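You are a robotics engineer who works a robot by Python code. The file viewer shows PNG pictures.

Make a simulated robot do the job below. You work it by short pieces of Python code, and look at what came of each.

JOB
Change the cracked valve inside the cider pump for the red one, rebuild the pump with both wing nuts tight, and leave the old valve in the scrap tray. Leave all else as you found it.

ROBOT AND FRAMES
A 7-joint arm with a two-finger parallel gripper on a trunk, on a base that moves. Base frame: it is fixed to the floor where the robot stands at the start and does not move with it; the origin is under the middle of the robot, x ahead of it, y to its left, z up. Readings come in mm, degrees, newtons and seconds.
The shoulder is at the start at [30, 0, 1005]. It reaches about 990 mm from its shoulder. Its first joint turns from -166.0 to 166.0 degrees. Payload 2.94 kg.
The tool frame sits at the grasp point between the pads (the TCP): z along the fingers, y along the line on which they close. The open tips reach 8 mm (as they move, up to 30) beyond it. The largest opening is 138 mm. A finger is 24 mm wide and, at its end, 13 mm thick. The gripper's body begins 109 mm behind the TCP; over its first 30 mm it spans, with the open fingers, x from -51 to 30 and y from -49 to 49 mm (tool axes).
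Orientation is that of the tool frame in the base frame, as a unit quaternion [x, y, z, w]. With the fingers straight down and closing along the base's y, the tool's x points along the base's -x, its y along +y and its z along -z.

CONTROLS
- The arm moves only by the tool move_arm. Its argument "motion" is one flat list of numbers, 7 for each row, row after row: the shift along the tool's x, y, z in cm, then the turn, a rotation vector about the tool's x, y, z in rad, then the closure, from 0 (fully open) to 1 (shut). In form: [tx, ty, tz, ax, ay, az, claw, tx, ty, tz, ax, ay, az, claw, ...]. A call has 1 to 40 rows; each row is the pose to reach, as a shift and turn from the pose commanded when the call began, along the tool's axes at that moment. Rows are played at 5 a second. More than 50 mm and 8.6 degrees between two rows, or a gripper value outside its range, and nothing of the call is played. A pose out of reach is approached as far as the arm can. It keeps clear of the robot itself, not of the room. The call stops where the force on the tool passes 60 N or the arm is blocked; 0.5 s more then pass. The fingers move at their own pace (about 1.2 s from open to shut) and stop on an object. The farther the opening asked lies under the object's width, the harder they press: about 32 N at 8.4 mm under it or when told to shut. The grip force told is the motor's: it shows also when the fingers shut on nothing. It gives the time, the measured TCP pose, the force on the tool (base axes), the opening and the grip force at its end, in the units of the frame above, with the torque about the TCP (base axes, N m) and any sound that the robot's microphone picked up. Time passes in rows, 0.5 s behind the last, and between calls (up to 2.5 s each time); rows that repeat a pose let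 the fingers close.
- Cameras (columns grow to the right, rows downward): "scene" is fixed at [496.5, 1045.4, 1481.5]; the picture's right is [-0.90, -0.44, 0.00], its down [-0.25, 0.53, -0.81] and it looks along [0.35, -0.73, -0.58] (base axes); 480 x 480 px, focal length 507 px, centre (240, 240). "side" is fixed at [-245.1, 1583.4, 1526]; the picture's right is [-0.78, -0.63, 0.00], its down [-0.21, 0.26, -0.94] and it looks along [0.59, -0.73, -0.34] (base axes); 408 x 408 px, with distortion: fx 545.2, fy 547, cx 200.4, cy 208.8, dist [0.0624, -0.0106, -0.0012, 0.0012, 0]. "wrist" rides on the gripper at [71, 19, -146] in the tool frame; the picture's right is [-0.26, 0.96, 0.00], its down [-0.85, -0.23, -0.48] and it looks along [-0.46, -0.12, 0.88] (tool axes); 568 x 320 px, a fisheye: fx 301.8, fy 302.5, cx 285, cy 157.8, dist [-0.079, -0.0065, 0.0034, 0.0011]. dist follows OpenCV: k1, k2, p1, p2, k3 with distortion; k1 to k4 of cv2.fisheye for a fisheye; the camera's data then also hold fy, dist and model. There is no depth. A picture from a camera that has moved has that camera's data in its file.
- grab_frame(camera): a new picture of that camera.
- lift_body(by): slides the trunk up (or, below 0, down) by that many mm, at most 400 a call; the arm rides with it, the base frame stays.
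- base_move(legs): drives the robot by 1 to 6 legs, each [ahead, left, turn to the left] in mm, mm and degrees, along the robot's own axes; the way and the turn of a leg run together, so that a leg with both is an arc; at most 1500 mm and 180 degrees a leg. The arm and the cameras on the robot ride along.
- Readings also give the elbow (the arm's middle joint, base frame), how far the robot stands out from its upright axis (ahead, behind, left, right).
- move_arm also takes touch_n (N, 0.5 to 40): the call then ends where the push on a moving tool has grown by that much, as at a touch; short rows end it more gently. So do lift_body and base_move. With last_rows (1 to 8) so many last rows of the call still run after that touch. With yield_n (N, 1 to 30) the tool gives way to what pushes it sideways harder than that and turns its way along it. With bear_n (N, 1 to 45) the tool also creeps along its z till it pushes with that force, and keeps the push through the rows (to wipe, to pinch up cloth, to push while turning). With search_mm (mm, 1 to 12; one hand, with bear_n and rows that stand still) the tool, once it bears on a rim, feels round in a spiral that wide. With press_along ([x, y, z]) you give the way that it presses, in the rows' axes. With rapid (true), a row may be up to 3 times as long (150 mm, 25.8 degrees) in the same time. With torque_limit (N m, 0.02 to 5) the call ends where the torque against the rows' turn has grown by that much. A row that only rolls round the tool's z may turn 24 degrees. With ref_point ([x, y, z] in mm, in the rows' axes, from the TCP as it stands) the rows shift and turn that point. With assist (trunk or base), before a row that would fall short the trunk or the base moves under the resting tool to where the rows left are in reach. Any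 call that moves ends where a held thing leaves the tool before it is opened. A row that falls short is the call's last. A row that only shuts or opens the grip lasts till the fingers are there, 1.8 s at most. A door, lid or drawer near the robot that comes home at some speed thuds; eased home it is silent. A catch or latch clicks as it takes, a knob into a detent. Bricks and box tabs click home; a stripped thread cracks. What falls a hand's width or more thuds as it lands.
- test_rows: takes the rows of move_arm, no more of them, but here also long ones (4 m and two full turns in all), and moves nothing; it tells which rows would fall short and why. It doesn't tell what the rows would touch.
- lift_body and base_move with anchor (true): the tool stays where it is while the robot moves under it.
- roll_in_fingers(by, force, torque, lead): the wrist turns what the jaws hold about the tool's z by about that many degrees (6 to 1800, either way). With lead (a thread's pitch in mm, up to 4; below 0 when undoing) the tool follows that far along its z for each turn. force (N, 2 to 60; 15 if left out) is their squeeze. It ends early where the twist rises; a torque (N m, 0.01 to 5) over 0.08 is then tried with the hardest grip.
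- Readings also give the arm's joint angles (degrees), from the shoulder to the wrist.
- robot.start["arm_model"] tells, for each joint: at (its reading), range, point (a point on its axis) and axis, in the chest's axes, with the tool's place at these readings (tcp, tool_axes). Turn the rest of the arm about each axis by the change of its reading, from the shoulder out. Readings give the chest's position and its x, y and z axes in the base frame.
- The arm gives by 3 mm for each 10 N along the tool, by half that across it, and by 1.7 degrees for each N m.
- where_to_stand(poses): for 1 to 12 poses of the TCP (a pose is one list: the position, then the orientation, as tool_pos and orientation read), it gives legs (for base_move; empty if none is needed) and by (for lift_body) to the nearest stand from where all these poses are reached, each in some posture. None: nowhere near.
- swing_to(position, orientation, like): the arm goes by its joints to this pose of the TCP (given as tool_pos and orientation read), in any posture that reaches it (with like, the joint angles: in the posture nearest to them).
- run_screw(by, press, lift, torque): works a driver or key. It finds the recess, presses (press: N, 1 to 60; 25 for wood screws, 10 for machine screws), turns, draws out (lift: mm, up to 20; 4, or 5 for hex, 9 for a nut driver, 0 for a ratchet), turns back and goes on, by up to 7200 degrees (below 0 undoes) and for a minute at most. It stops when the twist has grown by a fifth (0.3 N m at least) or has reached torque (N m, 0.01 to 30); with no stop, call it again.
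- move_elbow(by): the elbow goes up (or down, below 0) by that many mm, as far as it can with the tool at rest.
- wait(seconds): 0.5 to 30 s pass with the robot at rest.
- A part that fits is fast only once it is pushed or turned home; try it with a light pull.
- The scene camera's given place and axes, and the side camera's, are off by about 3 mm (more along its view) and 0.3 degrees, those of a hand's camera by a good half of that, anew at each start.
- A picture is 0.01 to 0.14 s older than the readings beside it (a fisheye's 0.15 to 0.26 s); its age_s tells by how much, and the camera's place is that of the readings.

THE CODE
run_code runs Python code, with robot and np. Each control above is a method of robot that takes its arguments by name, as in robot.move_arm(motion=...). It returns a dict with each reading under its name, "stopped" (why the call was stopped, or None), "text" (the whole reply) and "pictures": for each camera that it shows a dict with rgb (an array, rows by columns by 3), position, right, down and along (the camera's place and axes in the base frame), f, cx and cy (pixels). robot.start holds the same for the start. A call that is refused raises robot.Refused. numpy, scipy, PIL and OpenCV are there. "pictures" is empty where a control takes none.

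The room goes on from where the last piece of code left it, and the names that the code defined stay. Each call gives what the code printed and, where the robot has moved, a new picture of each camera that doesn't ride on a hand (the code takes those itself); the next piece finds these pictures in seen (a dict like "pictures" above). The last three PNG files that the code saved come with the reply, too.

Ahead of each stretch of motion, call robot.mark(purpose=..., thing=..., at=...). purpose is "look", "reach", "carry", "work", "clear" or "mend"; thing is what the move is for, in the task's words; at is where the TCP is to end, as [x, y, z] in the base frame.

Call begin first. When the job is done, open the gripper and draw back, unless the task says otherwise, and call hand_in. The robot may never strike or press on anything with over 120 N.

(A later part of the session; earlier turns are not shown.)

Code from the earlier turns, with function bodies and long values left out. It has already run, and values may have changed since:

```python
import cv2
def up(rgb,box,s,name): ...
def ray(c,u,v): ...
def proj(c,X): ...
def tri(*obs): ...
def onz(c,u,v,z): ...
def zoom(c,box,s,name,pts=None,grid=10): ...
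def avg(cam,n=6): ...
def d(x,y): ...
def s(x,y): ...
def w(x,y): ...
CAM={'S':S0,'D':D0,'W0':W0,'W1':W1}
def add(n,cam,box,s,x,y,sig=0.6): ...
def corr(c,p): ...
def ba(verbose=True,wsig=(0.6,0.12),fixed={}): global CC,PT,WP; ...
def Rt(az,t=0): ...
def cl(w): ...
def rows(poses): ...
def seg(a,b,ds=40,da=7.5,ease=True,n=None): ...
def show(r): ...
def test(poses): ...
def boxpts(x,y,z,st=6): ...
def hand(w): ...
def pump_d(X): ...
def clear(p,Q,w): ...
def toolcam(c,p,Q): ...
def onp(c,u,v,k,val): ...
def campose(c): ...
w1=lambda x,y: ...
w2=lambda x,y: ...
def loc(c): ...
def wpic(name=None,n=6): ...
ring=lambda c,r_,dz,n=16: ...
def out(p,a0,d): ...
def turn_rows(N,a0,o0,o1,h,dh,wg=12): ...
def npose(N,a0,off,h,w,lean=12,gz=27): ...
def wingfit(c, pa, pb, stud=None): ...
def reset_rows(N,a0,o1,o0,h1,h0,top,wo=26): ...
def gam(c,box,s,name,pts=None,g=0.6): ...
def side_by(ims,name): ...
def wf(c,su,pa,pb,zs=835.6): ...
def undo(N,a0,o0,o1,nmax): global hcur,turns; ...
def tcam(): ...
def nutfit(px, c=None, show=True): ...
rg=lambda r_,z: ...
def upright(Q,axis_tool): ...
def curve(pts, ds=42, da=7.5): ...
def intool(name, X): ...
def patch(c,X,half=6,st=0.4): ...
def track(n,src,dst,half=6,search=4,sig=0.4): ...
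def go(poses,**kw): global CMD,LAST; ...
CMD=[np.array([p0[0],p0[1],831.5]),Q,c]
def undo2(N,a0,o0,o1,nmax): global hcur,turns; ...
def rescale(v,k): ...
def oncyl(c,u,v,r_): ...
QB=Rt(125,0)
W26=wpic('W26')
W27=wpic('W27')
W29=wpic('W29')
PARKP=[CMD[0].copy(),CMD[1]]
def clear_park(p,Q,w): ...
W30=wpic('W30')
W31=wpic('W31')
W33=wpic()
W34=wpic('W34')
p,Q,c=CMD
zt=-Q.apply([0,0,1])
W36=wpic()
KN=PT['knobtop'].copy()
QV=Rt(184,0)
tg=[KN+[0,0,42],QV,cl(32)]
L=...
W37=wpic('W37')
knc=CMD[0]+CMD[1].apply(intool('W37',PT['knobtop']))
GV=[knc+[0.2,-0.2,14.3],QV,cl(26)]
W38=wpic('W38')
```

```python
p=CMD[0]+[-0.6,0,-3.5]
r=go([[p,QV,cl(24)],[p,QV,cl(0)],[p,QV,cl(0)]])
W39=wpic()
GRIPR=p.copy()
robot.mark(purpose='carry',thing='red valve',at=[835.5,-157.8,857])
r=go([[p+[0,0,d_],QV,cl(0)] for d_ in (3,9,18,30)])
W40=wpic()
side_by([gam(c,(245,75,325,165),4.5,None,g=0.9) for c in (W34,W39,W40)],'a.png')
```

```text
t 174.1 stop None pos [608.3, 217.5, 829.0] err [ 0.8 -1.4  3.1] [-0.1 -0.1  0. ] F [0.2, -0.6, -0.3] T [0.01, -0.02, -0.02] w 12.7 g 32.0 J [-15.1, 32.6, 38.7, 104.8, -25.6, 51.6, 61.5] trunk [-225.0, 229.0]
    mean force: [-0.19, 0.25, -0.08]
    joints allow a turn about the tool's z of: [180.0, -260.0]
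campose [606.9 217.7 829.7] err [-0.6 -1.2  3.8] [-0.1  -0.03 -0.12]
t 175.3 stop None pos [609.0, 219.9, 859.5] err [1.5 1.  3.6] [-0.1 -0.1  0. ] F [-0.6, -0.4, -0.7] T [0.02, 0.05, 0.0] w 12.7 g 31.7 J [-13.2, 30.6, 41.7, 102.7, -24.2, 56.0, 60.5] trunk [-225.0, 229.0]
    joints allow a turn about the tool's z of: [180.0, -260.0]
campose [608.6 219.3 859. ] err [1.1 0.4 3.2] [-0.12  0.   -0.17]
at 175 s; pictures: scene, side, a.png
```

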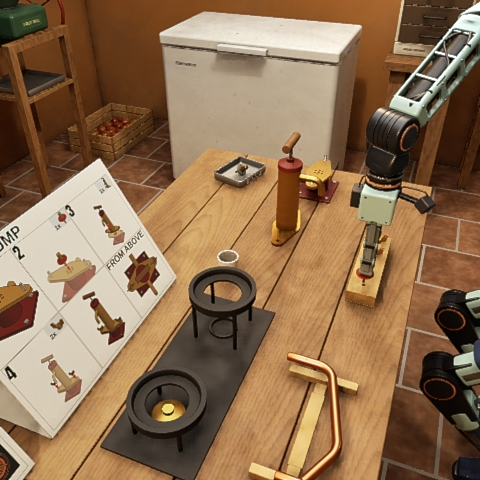

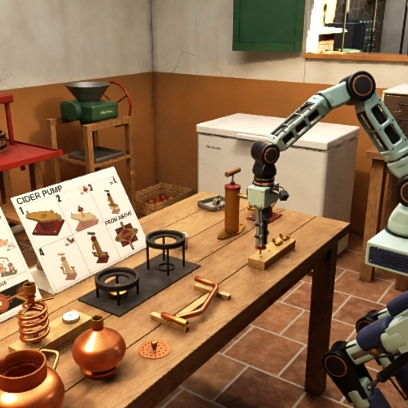

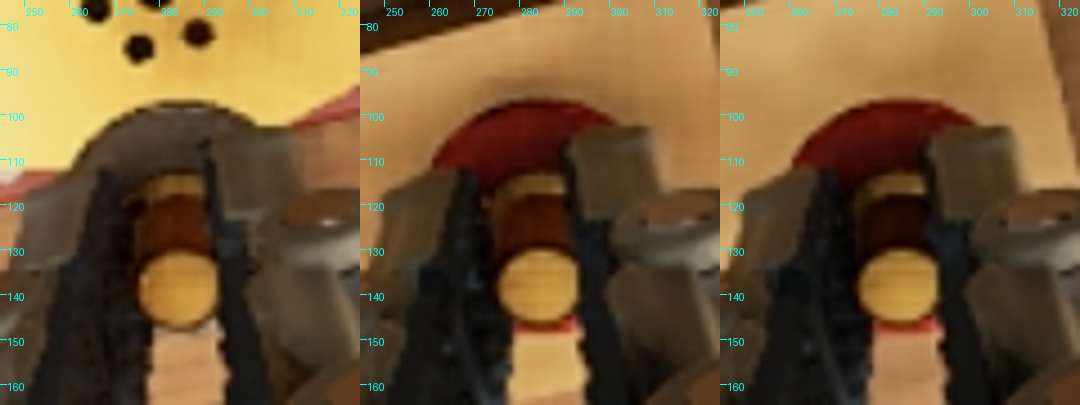

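```python
CMD[0]=CMD[0]+[0.5,0,2.5]
tg=[np.array([834.2,-157.9,883.]),QV,cl(0)]
L=curve([CMD,[np.array([615,170,895.]),QV,cl(0)],[np.array([655,0,912.]),QV,cl(0)],[np.array([745,-135,912.]),QV,cl(0)],[np.array([822,-157,900.]),QV,cl(0)],tg])
print(len(L),[round(clear_park(a,b,13)) for a,b,c_ in L])
go(L+[tg])
W41=wpic('W41')
for n in ('studN','studF','sc2','sc3'): track(n,'W31','W41',half=5)
CAM['W33']=W33
for n in ('studN','studF','sc2','sc3'): track(n,'W31','W33',half=5)
ba(False,wsig=(0.8,0.15));print()
SEAT=onz(CC['W34'],278.9,72.8,817.7)
print('seat',SEAT,'in tool then',intool('W33',SEAT),'now',intool('W41',SEAT))
gam(W41,(235,55,335,165),8,'a.png',pts=proj(CC['W41'],SEAT),g=0.9)
zoom(W41,(0,0,568,320),2,'b.png',grid=50)
```

```text
16 [176, 171, 154, 135, 116, 104, 96, 88, 93, 111, 119, 119, 114, 114, 114, 115]
t 179.0 stop None pos [836.4, -158.3, 882.6] err [ 2.2 -0.4 -0.4] [-0.1 -0.1  0. ] F [-0.2, -0.5, -0.4] T [-0.01, 0.01, -0.02] w 12.7 g 31.3 J [24.0, 39.4, 31.9, 80.1, -21.6, 66.5, 6.4] trunk [-225.0, 229.0]
    joints allow a turn about the tool's z of: [210.0, -200.0]
campose [ 835.7 -158.3  882.5] err [ 1.5 -0.4 -0.5] [-0.06 -0.12 -0.07]
studN [2.2 0.6] 0.96; studF [0.8 0. ] 0.98; sc2 [2.  0.6] 0.98; sc3 [1.  0.2] 0.98; studN [-0.2  0. ] 0.93; studF [-1.8 -0.4] 0.91; sc2 [-0.6  0. ] 0.98; sc3 [-1.6 -0.2] 0.98; 
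seat [ 835.5 -157.7  817.7] in tool then [-2.37374101  0.91704193 38.17464551] now [-0.99405586  0.86677212 64.38747781]
at 179 s; pictures: scene, side, a.png, b.png
```

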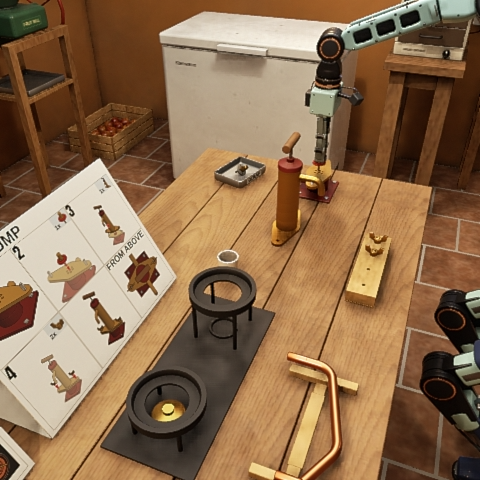

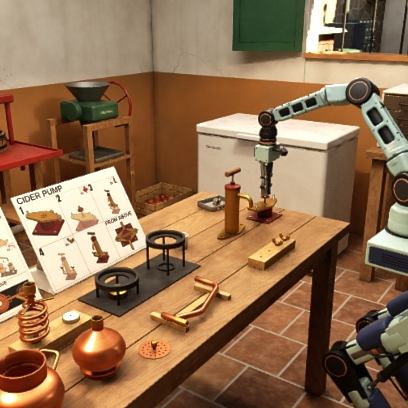

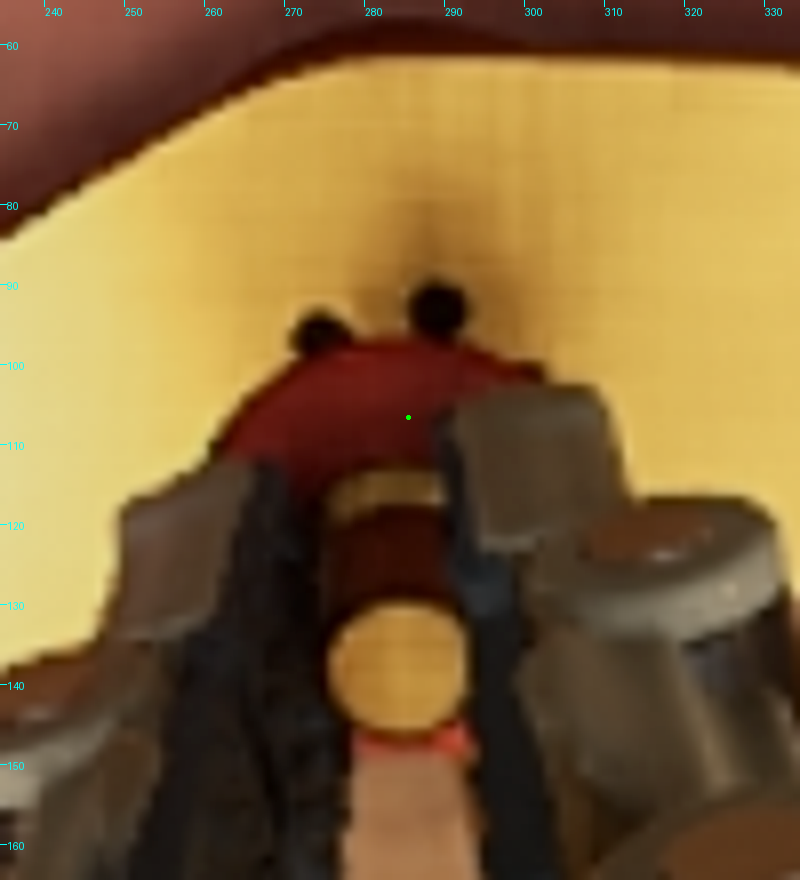

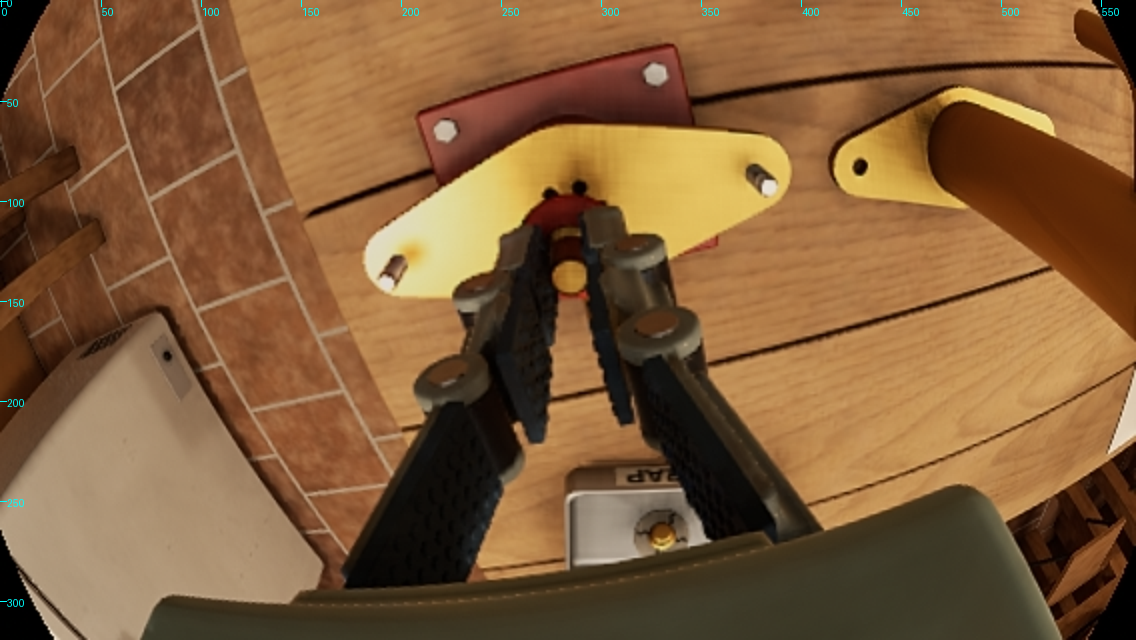

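```python
p=np.array([833.9,-157.3,883.])
r=go([[p-[0,0,d_],QV,cl(0)] for d_ in (1.5,3,6,10,15,20,24,27,29)],touch_n=3)
W42=wpic('W42')
for n in ('studN','studF','sc2','sc3'): track(n,'W31','W42',half=5)
ba(False,wsig=(0.8,0.15));print()
SEAT=onz(CC['W34'],278.9,72.8,817.7)
print('seat',SEAT,'in tool then',intool('W33',SEAT),'now',intool('W42',SEAT))
side_by([gam(c,(245,75,325,165),6,None,g=0.9) for c in (W41,W42)],'a.png')
```

```text
t 181.4 stop stopped in row 9: the force on the tool changed by as much as was asked; the commanded pose now lies on the row's line, as far along as the tool got pos [832.2, -154.8, 856.7] err [-1.7  2.5  0. ] [-0.5 -0.1 -0.1] F [0.2, -0.7, -0.6] T [-0.04, 0.01, 0.02] w 12.7 g 32.0 J [23.3, 40.6, 30.8, 82.3, -22.4, 63.1, 7.4] trunk [-225.0, 229.0]
    joints allow a turn about the tool's z of: [210.0, -200.0]
    stopped in row 9: the force on the tool changed by as much as was asked; the commanded pose now lies on the row's line, as far along as the tool got
campose [ 833.1 -157.   857.3] err [-0.8  0.3  0.7] [-0.39 -0.1  -0.14]
studN [0.8 0.6] 0.94; studF [-0.2 -0.2] 0.9; sc2 [0.4 0.6] 0.97; sc3 [-0.2  0. ] 0.98; 
seat [ 835.5 -157.7  817.7] in tool then [-2.38704383  0.88912588 38.26166479] now [-2.37428796 -0.44292453 39.24039016]
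at 181 s; pictures: scene, side, a.png
```

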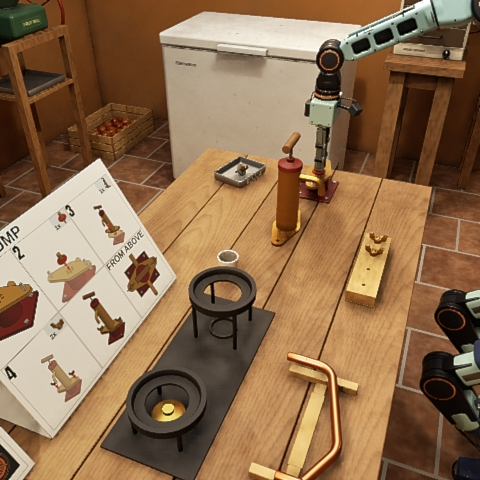

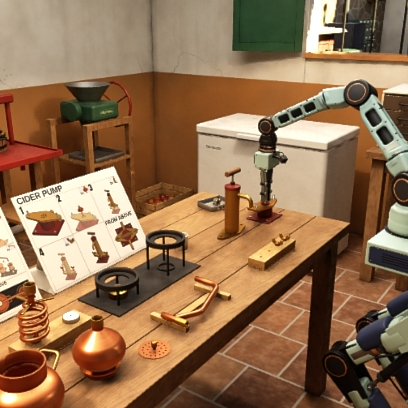

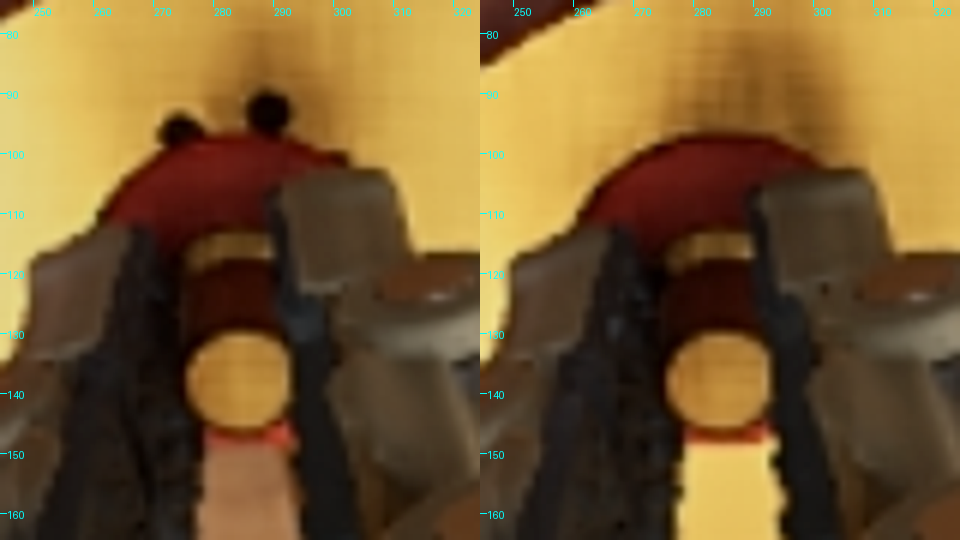

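```python
p,Q,c=CMD
robot.mark(purpose='clear',thing='red valve',at=list(p+[0,0,36]))
go([[p,Q,cl(34)],[p+[0,0,14],Q,cl(34)],[p+[0,0,36],Q,cl(36)]])
W43=wpic('W43')
side_by([gam(c,(245,65,325,145),6,None,g=0.9) for c in (W31,W43)],'a.png')
pb=PARKP[0]*[1,1,0]+[0,0,953.5];Q=QB
pre=[pb+[0,0,22],QB,cl(88)]
L=curve([CMD,[np.array([858,-112,945.]),Rt(163,0),cl(60)],[pb+QB.apply([-85,0,-34]),Rt(130,0),cl(88)],[pb+QB.apply([-30,0,-32]),QB,cl(88)],pre])
print(len(L),[round(clear_park(a,b,138*(1-c_))) for a,b,c_ in L])
```

```text
t 183.0 stop None pos [833.9, -156.8, 894.4] err [0.  0.5 1.7] [ 0.  -0.1 -0.1] F [-0.2, -0.3, -1.2] T [0.01, 0.03, 0.01] w 35.4 g 0.1 J [23.8, 38.4, 31.6, 79.5, -20.5, 67.8, 5.9] trunk [-225.0, 229.0]
    joints allow a turn about the tool's z of: [210.0, -200.0]
campose [ 832.5 -156.6  895.7] err [-1.4  0.7  3.1] [ 0.02 -0.03 -0.19]
13 [111, 106, 94, 76, 60, 51, 53, 54, 52, 26, 16, 16, 15]
at 183 s; pictures: scene, side, a.png
```

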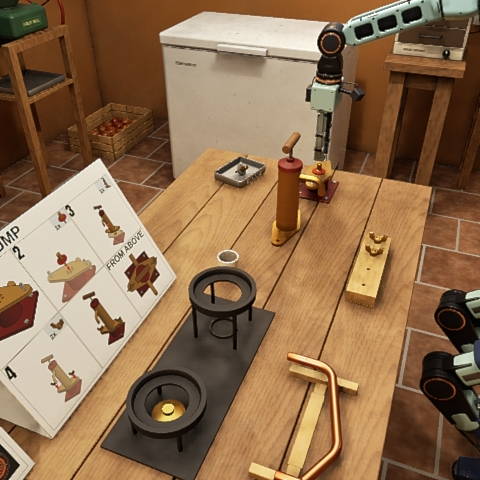

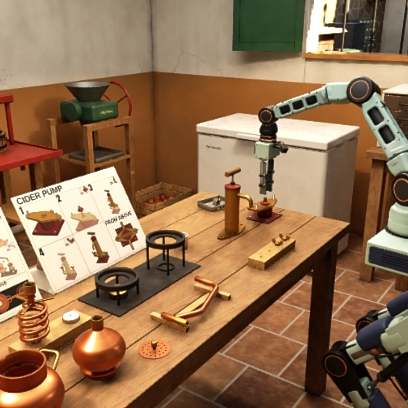

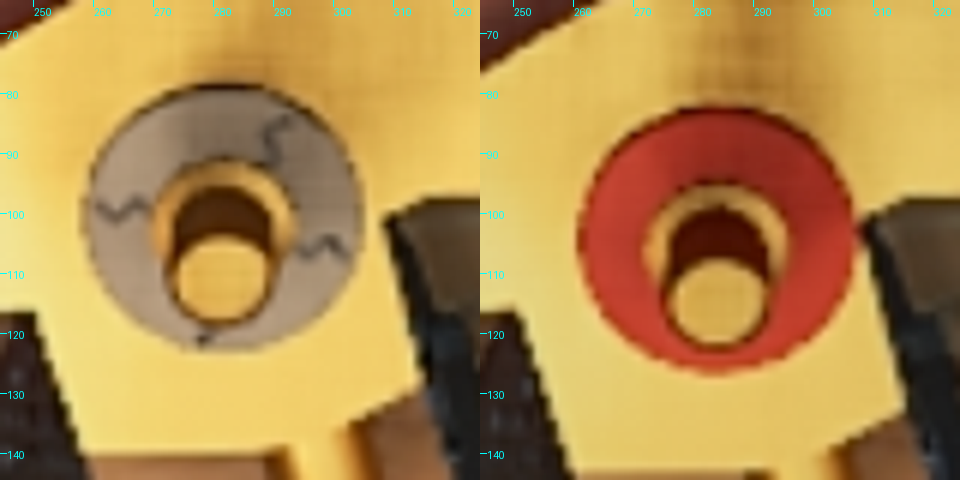

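```python
robot.mark(purpose='reach',thing='pump barrel',at=list(pb))
GB2=[pb+[0,0,-0.5],QB,cl(76)]
go(L+[[pb+[0,0,10],QB,cl(82)],GB2,GB2])
W44=wpic()
def shift(a,b,box,s=8,m=6):
    x0,y0,x1,y1=box
    A=cv2.resize(a['rgb'][y0:y1,x0:x1].astype(np.float32),None,fx=s,fy=s,interpolation=cv2.INTER_CUBIC)
    my=min(m,y0)
    B=cv2.resize(b['rgb'][y0-my:y1+m,x0-m:x1+m].astype(np.float32),None,fx=s,fy=s,interpolation=cv2.INTER_CUBIC)
    M=cv2.matchTemplate(B,A,cv2.TM_CCOEFF_NORMED);iy,ix=np.unravel_index(M.argmax(),M.shape)
    return round(ix/s-m,2),round(iy/s-my,2),round(float(M.max()),3)
for nm,box in [('hole',(294,6,311,22)),('handle near',(280,86,325,118)),('handle far',(243,238,285,264)),('cap',(245,84,280,110)),('spout',(172,66,200,105))]:
    print(nm,shift(W29,W44,box),shift(W29,W30,box),shift(W26,W29,box))
side_by([gam(c,(165,0,365,280),2.7,None,g=0.9) for c in (W30,W44)],'a.png')
```

```text
t 186.5 stop None pos [845.0, 50.5, 952.9] err [ 0.  -1.5 -0.1] [ 0.  0. -0.] F [-0.6, -0.1, 0.7] T [-0.05, 0.02, 0.0] w 76.6 g 0.0 J [-4.9, 40.1, 21.4, 63.3, -13.8, 78.9, 79.2] trunk [-225.0, 229.0]
    joints allow a turn about the tool's z of: [100.0, -270.0]
campose [844.5  50.3 953.3] err [-0.5 -1.7  0.3] [ 0.09  0.08 -0.12]
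hole (np.float64(0.88), np.float64(-0.25), 0.99) (np.float64(0.25), np.float64(-0.12), 0.989) (np.float64(0.75), np.float64(0.0), 0.334)
handle near (np.float64(2.5), np.float64(-1.25), 0.969) (np.float64(-0.12), np.float64(-0.88), 0.989) (np.float64(0.0), np.float64(0.0), 0.973)
handle far (np.float64(2.12), np.float64(0.88), 0.977) (np.float64(0.0), np.float64(-1.12), 0.994) (np.float64(1.38), np.float64(-6.0), 0.393)
cap (np.float64(1.25), np.float64(-0.5), 0.977) (np.float64(0.25), np.float64(-0.62), 0.979) (np.float64(0.0), np.float64(0.0), 0.842)
spout (np.float64(0.62), np.float64(-0.25), 0.991) (np.float64(0.62), np.float64(-0.5), 0.984) (np.float64(0.0), np.float64(0.0), 0.99)
at 187 s; pictures: scene, side, a.png
```

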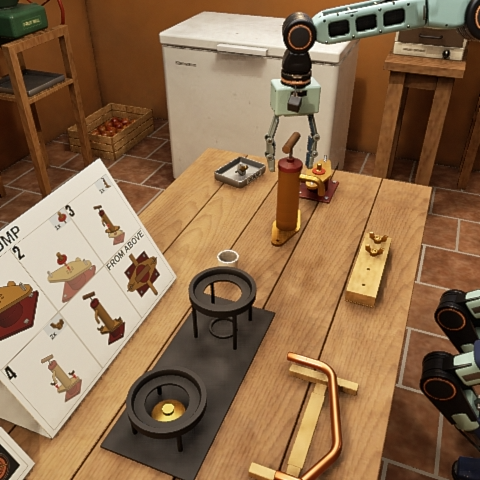

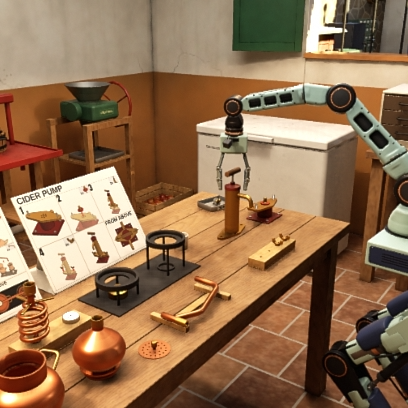

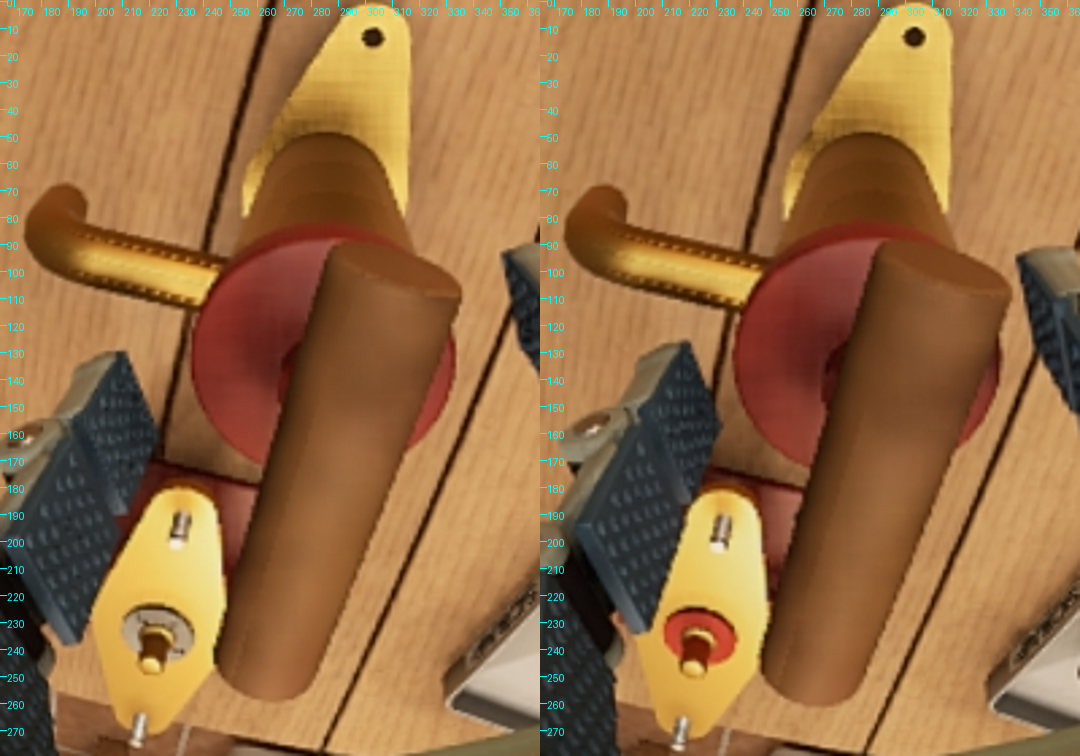

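```python
p=CMD[0]+QB.apply([0.1,0.8,-0.4])
r=go([[p,QB,cl(66)],[p,QB,cl(40)],[p,QB,cl(40)]])
W45=wpic()
assert 56<r['gripper_width']<59
robot.mark(purpose='carry',thing='pump barrel',at=[835.6,-157.4,1012])
c=cl(40);z0=1012.3
r=go([[p+[0,0,d_],QB,c] for d_ in (3,8,16)])
print(shift(W29,wpic(),(280,86,325,118)))
tg=[np.array([835.6,-157.4,z0+25.5]),QB,c]
L=curve([CMD,[np.array([p[0],p[1],z0+5]),QB,c],[np.array([844,25,z0+45]),QB,c],[np.array([838,-110,z0+55]),QB,c],[np.array([835.6,-157.4,z0+48]),QB,c],tg],ds=24)
print(np.array([l[0] for l in L]).round(0).tolist())
```

```text
t 187.7 stop None pos [846.1, 52.4, 954.4] err [ 0.5 -0.1  1. ] [ 0.  0. -0.] F [0.0, -0.9, 1.0] T [-0.16, 0.15, -0.07] w 57.6 g 32.3 J [-5.1, 40.3, 21.4, 63.0, -13.8, 79.0, 79.3] trunk [-225.0, 229.0]
    mean force: [0.15, 0.19, 0.55]
    joints allow a turn about the tool's z of: [100.0, -270.0]
campose [845.8  50.5 954.5] err [ 0.2 -2.1  1.1] [ 0.17  0.01 -0.21]
t 188.8 stop None pos [845.6, 51.7, 968.1] err [ 0.  -0.8 -1.3] [ 0.  0. -0.] F [0.0, -0.3, -9.1] T [-0.01, -0.03, -0.04] w 57.6 g 32.1 J [-5.3, 39.8, 21.3, 61.3, -13.5, 81.2, 79.0] trunk [-225.0, 229.0]
    joints allow a turn about the tool's z of: [100.0, -270.0]
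campose [846.5  51.3 968.5] err [ 0.9 -1.3 -0.9] [ 0.15  0.1  -0.14]
(np.float64(-0.5), np.float64(-1.38), 0.982)
[[846.0, 53.0, 978.0], [846.0, 53.0, 990.0], [846.0, 53.0, 1005.0], [846.0, 52.0, 1022.0], [845.0, 43.0, 1042.0], [844.0, 27.0, 1057.0], [843.0, 10.0, 1060.0], [842.0, -12.0, 1063.0], [841.0, -36.0, 1065.0], [840.0, -61.0, 1066.0], [839.0, -86.0, 1067.0], [838.0, -108.0, 1067.0], [837.0, -132.0, 1066.0], [836.0, -152.0, 1063.0], [836.0, -157.0, 1059.0], [836.0, -157.0, 1048.0], [836.0, -157.0, 1038.0]]
at 189 s; pictures: scene, side
```

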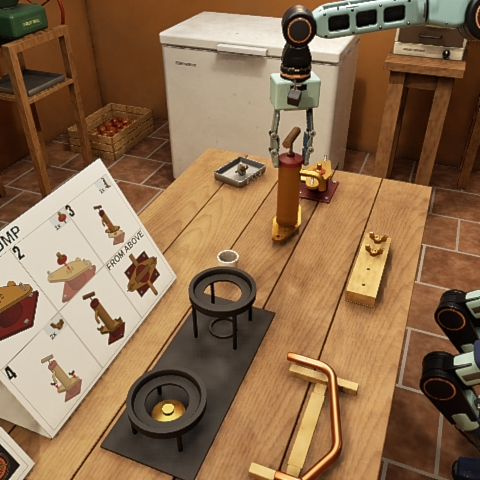

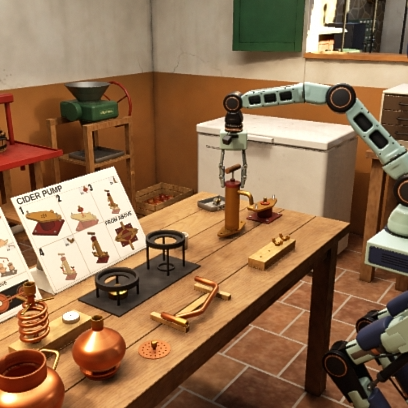

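```python
r=go(L+[tg])
W46=wpic()
for nm,box in [('flange tip',(288,2,318,10)),('flange L',(256,36,275,70)),('handle near',(280,86,325,118)),('spout',(172,66,200,105)),('sc2',(260,14,272,26)),('sc1',(317,30,327,42)),('sc3',(243,78,252,88)),('inlet',(325,68,341,83))]:
    print(nm,shift(W27,W46,box))
side_by([gam(c,(235,0,345,100),5,None,g=0.9) for c in (W27,W46)],'a.png')
side_by([gam(c,(290,2,315,26),20,None,g=0.9) for c in (W27,W46)],'b.png')
```

```text
t 193.4 stop None pos [836.7, -158.0, 1037.3] err [ 1.1 -0.6 -0.5] [ 0.  0. -0.] F [0.3, 0.6, -11.8] T [-0.01, -0.04, 0.02] w 57.6 g 31.8 J [14.8, 32.5, 19.6, 61.5, -10.3, 87.5, 57.3] trunk [-225.0, 229.0]
    joints allow a turn about the tool's z of: [120.0, -250.0]
campose [ 835.6 -158.4 1036.7] err [ 0.  -1.  -1.1] [ 0.14 -0.04 -0.1 ]
flange tip (np.float64(-0.5), np.float64(0.0), 0.948)
flange L (np.float64(0.12), np.float64(0.0), 0.946)
handle near (np.float64(-0.62), np.float64(-1.5), 0.971)
spout (np.float64(0.0), np.float64(0.25), 0.962)
sc2 (np.float64(0.12), np.float64(1.12), 0.975)
sc1 (np.float64(0.0), np.float64(0.75), 0.983)
sc3 (np.float64(0.25), np.float64(0.88), 0.97)
inlet (np.float64(0.0), np.float64(0.5), 0.993)
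at 193 s; pictures: scene, side, a.png, b.png
```

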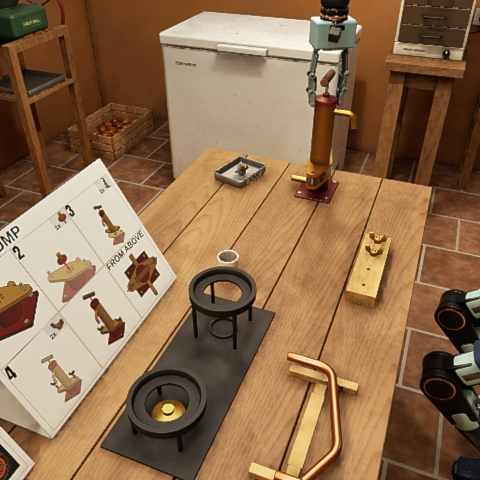

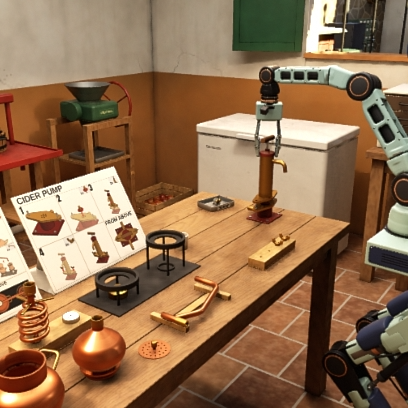

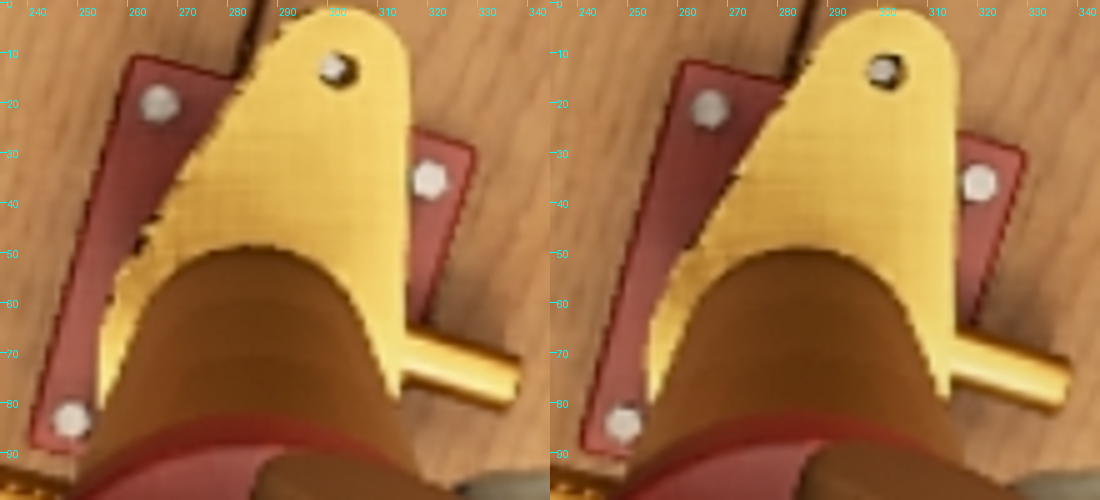

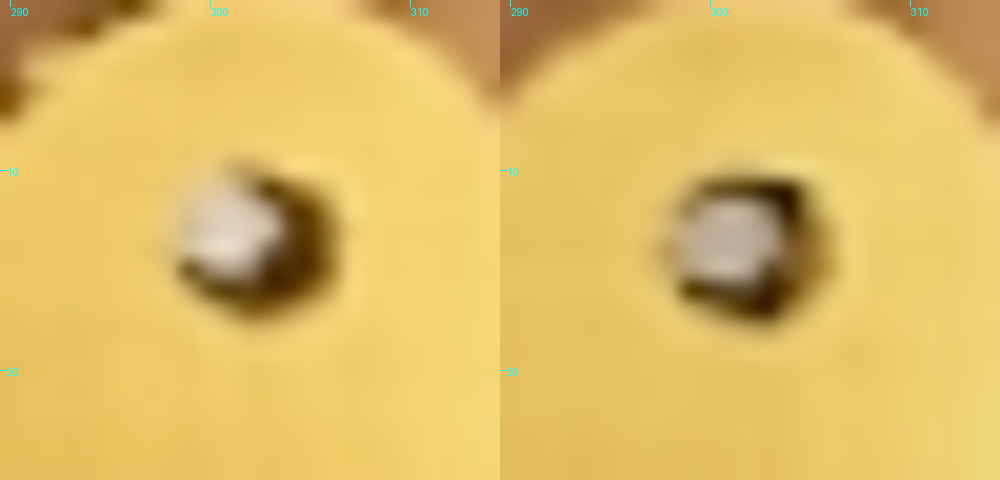

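```python
p,Q,c=CMD
r=go([[p-[0,0,d_],Q,c] for d_ in (2,4,6,8,11,15,19,22,25,27,29,31)],touch_n=5)
W47=wpic()
side_by([gam(c_,(235,0,345,100),5,None,g=0.9) for c_ in (W26,W47)],'a.png')
```

```text
t 196.3 stop stopped in row 12: the force on the tool changed by as much as was asked; the commanded pose now lies on the row's line, as far along as the tool got pos [834.3, -157.1, 1012.1] err [-1.3  0.3  0. ] [ 0.  -0.2 -0. ] F [0.2, 0.8, -9.4] T [0.11, -0.03, -0.04] w 57.6 g 31.7 J [15.1, 32.3, 19.2, 66.1, -10.1, 83.1, 57.4] trunk [-226.0, 228.0]
    joints allow a turn about the tool's z of: [120.0, -250.0]
    stopped in row 12: the force on the tool changed by as much as was asked; the commanded pose now lies on the row's line, as far along as the tool got
campose [ 835.7 -157.3 1011.6] err [ 0.1  0.1 -0.5] [ 0.28  0.09 -0.15]
at 196 s; pictures: scene, side, a.png
```

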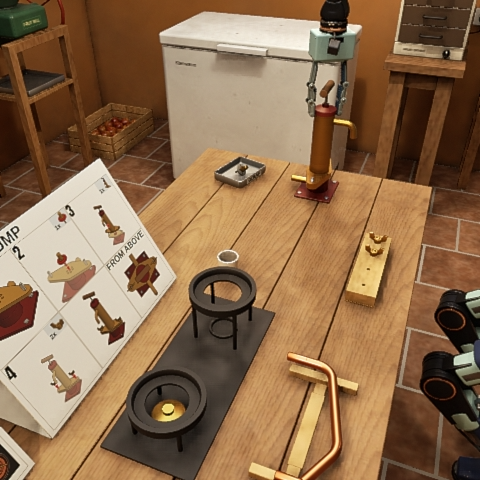

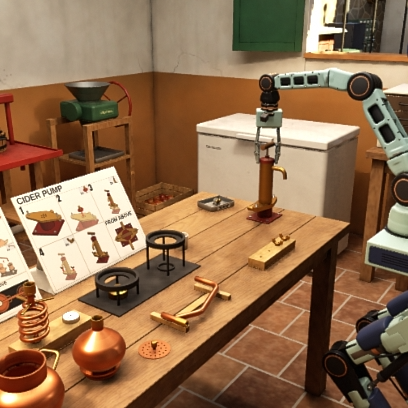

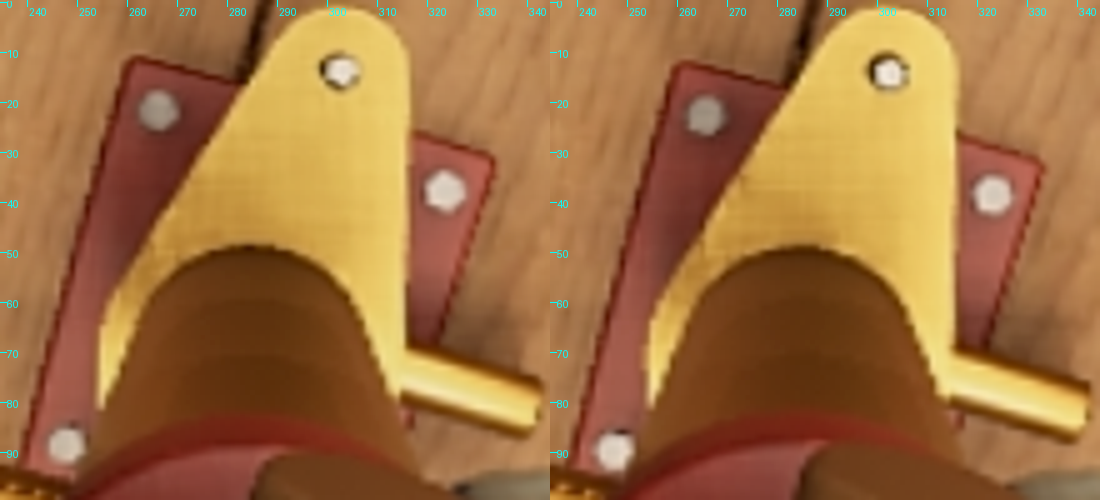

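```python
p,Q,c=CMD
r=go([[p-[0,0,2.5],Q,c]]*2)
robot.mark(purpose='clear',thing='pump barrel',at=list(p+[0,0,30]))
p=CMD[0]
go([[p,Q,cl(88)],[p+[0,0,14],Q,cl(88)],[p+[0,0,32]+Q.apply([8,0,0]),Q,cl(88)]])
W48=wpic()
gam(W48,(235,0,345,100),7,'a.png',g=0.9)
def cpose(N,az,h,w,t=20,gx=3,gz=27):
    Q=Rt(az,t);return [N+[0,0,h]-Q.apply([gx,0,gz]),Q,cl(w)]
SN=PT['studN'].copy();SF=PT['studF'].copy();print(SN,SF,PT['peg2'],PT['peg1'])
for nm,N_,a0 in(('near',SN,93.9),('far',SF,273.9)):
    print(nm,[(o,round(clear(*cpose(N_,a0+o,2,16)[:2],16)),round(clear(*cpose(N_,a0+o,16,16)[:2],16))) for o in range(-80,81,10)])
PG2=PT['peg2'].copy()
tg=cpose(PG2,160,25,28)
L=curve([CMD,[np.array([780,-80,1055.]),Rt(128,0),cl(88)],[np.array([700,10,990.]),Rt(142,8),cl(55)],[tg[0]+[8,-10,35],Rt(157,18),cl(30)],tg])
print(len(L),[round(clear(a,b,138*(1-c_))) for a,b,c_ in L]);test(L)
```

```text
t 196.8 stop None pos [834.1, -157.2, 1012.1] err [-1.5  0.2  2.5] [ 0.  -0.2 -0. ] F [0.4, 0.9, -5.8] T [0.05, 0.02, -0.01] w 57.6 g 31.8 J [15.1, 32.3, 19.2, 66.2, -10.0, 83.0, 57.3] trunk [-226.0, 228.0]
    joints allow a turn about the tool's z of: [130.0, -250.0]
t 199.8 stop None pos [829.0, -148.7, 1042.0] err [-2.   2.1  0.4] [ 0.1 -0.1 -0. ] F [0.2, 0.4, -0.1] T [0.0, -0.02, -0.01] w 88.5 g 0.1 J [14.0, 31.4, 19.2, 62.8, -9.7, 87.4, 57.9] trunk [-226.0, 228.0]
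    joints allow a turn about the tool's z of: [120.0, -250.0]
campose [ 830.  -148.5 1040.7] err [-1.   2.3 -0.9] [ 0.32  0.16 -0.13]
[830.70038148 -87.83313405 837.3724439 ] [ 840.1220219  -227.64332559  836.84618965] [616.80105967 107.89099402 800.64561575] [620.26764568  56.43187844 800.26300132]
near [(-80, 7, 5), (-70, 10, 10), (-60, 13, 13), (-50, 17, 17), (-40, 20, 20), (-30, 22, 22), (-20, 25, 25), (-10, 28, 28), (0, 30, 30), (10, 28, 28), (20, 25, 25), (30, 22, 22), (40, 20, 20), (50, 17, 17), (60, 13, 13), (70, 10, 10), (80, 7, 5)]
far [(-80, 7, 5), (-70, 10, 10), (-60, 13, 13), (-50, 17, 17), (-40, 19, 19), (-30, 22, 22), (-20, 25, 25), (-10, 28, 28), (0, 29, 29), (10, 28, 28), (20, 25, 25), (30, 21, 21), (40, 19, 19), (50, 17, 17), (60, 13, 13), (70, 10, 10), (80, 7, 5)]
14 [17, 17, 31, 58, 84, 104, 128, 157, 188, 217, 241, 259, 267, 271]
every row is in reach
at 200 s; pictures: scene, side, a.png
```

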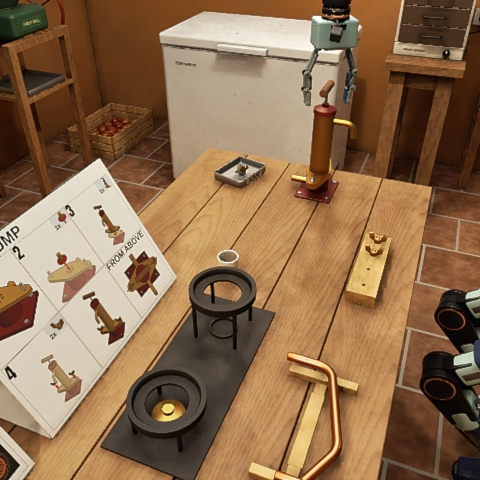

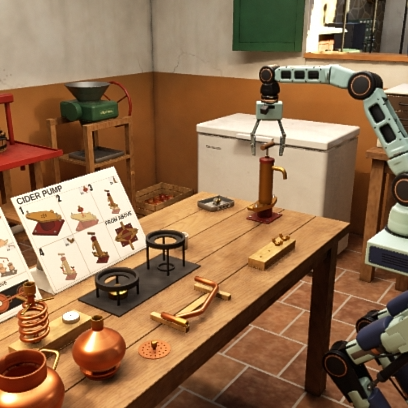

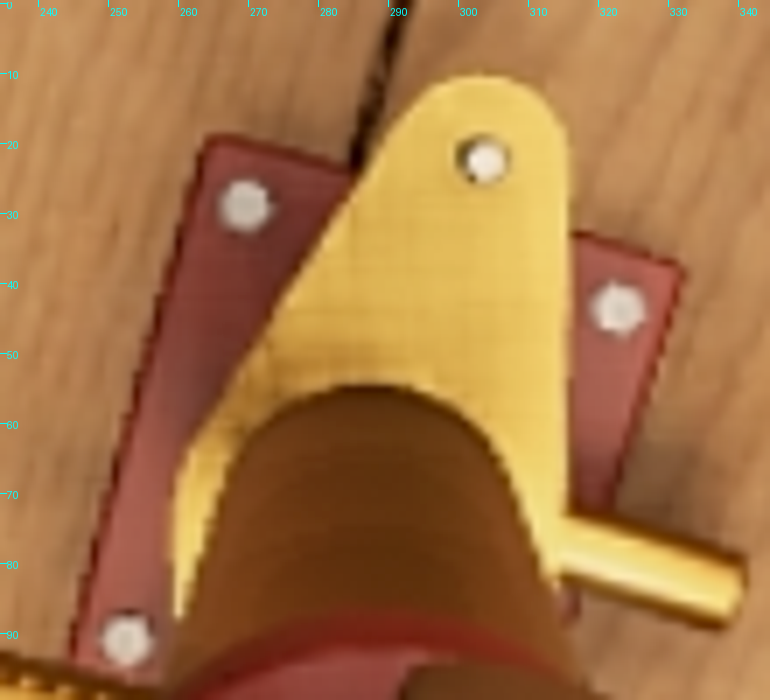

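```python
robot.mark(purpose='reach',thing='near wing nut',at=list(cpose(PG2,160,-2,28)[0]))
go(L+[tg])
W49=wpic('W49')
for n in ('c3','c4','hole','c1','c2'): track(n,'W14','W49',half=5)
zoom(W49,(0,0,568,320),2,'b.png',grid=50)
gam(W49,(240,70,330,170),10,'a.png',pts=proj(corr(W49,WP),PG2),g=0.9)
```

```text
t 203.3 stop None pos [611.0, 111.0, 849.9] err [ 0.2  0.9 -2.1] [0.  0.1 0.1] F [-0.4, -0.3, 0.3] T [0.0, 0.01, -0.01] w 28.1 g 0.0 J [-18.6, 14.5, 30.0, 126.7, -41.5, 40.4, 99.0] trunk [-226.0, 228.0]
    joints allow a turn about the tool's z of: [80.0, -290.0]
campose [609.7 111.3 850.4] err [-1.1  1.2 -1.6] [-0.08  0.21  0.1 ]
c3 [ 0.  -0.8] 0.95; c4 [-1.6  3.6] 0.5; hole [-0.2  0.2] 0.99; c1 [0.2 0. ] 0.88; c2 [-4. -4.] 0.0;
at 203 s; pictures: scene, side, b.png, a.png
```

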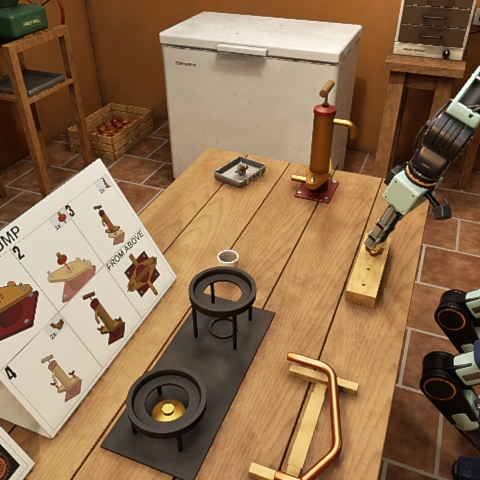

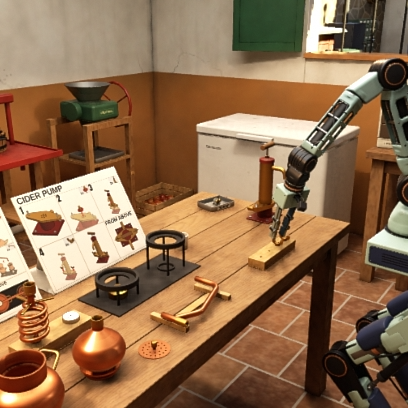

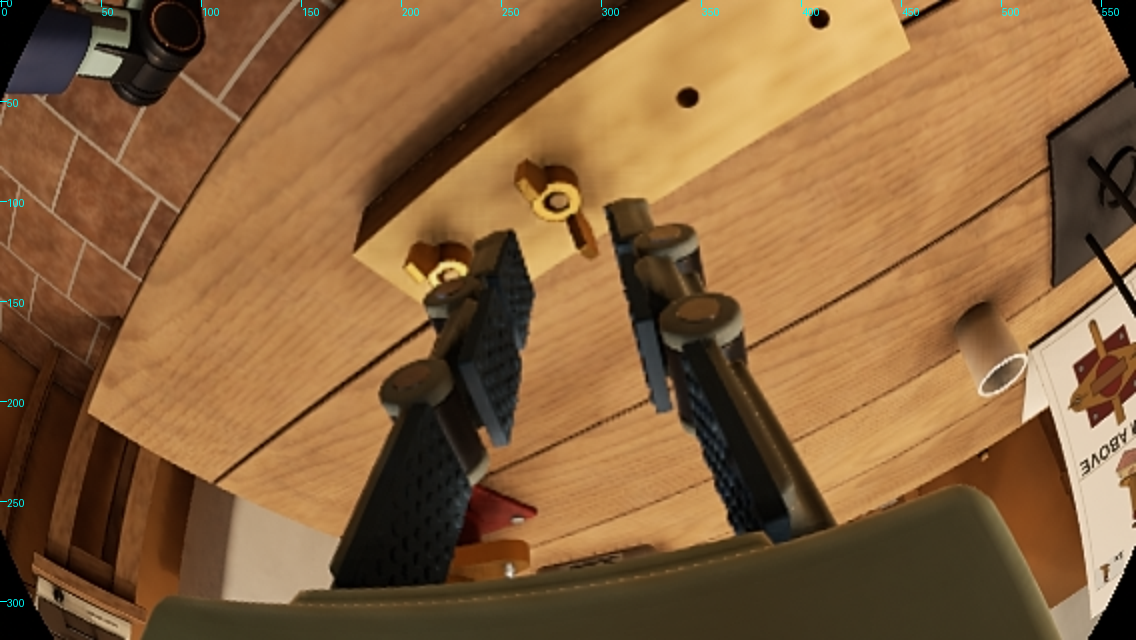

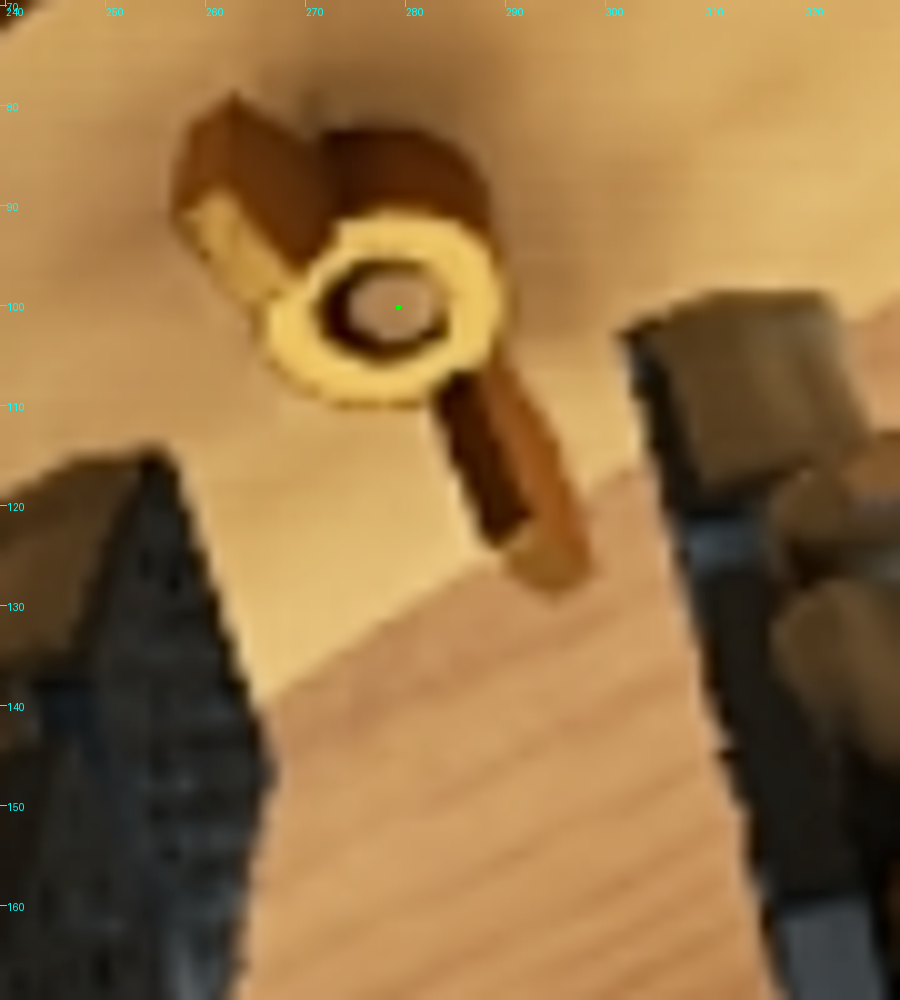

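```python
add('peg2','W49',(240,70),10,392,303,0.4)
ba(False,wsig=(0.8,0.15));C=CC['W49'];zb=PT['hole'][2]
hub=onz(C,277.9,100.4,zb+10);a=onz(C,260,89.3,zb+21.3);b=onz(C,296,128,zb+21.3);q=a-b
waz=float(np.degrees(np.arctan2(q[1],q[0]))%360);print(zb,PT['peg2'],hub,(a+b)/2,np.linalg.norm(q),waz)
hc=CMD[0]+CMD[1].apply(intool('W49',hub));print('hub top in commanded frame',hc)
G=cpose(hc,waz-21,-1.0,26)
go([cpose(hc,waz-21,16,26),cpose(hc,waz-21,7,26),cpose(hc,waz-21,2,26),G],touch_n=4)
W50=wpic('W50')
for n in ('c3','hole','c1','peg2'): track(n,'W49','W50',half=5)
ba(False,wsig=(0.8,0.15));print('hub in tool',intool('W50',onz(CC['W49'],277.9,100.4,PT['hole'][2]+10)))
gam(W50,(245,85,325,175),9,'a.png',g=0.9)
```

```text
790.8248514180768 [616.74465013 107.8536888  800.20640673] [616.2 107.4 800.8] [615.4 107.9 812.1] 40.799999999999955 180.0
hub top in commanded frame [617.14844726 106.20526569 802.74401763]
t 204.7 stop None pos [610.5, 109.1, 827.4] err [-0.7  0.6 -0.7] [-0.1  0.1  0.2] F [-0.4, -0.5, -0.1] T [0.0, 0.02, -0.02] w 26.4 g 0.0 J [-18.6, 17.7, 30.1, 127.7, -46.7, 38.8, 105.2] trunk [-226.0, 228.0]
    joints allow a turn about the tool's z of: [70.0, -300.0]
campose [611.8 108.6 827.3] err [ 0.7  0.1 -0.8] [-0.03  0.24  0.08]
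c3 [0.2 1.2] 0.98; hole [ 0.  -0.4] 0.99; c1 [-0.2 -1.4] 0.97; peg2 [0.  0.2] 0.96; hub in tool [ 4.213522    0.34849082 27.78200039]
at 205 s; pictures: scene, side, a.png
```

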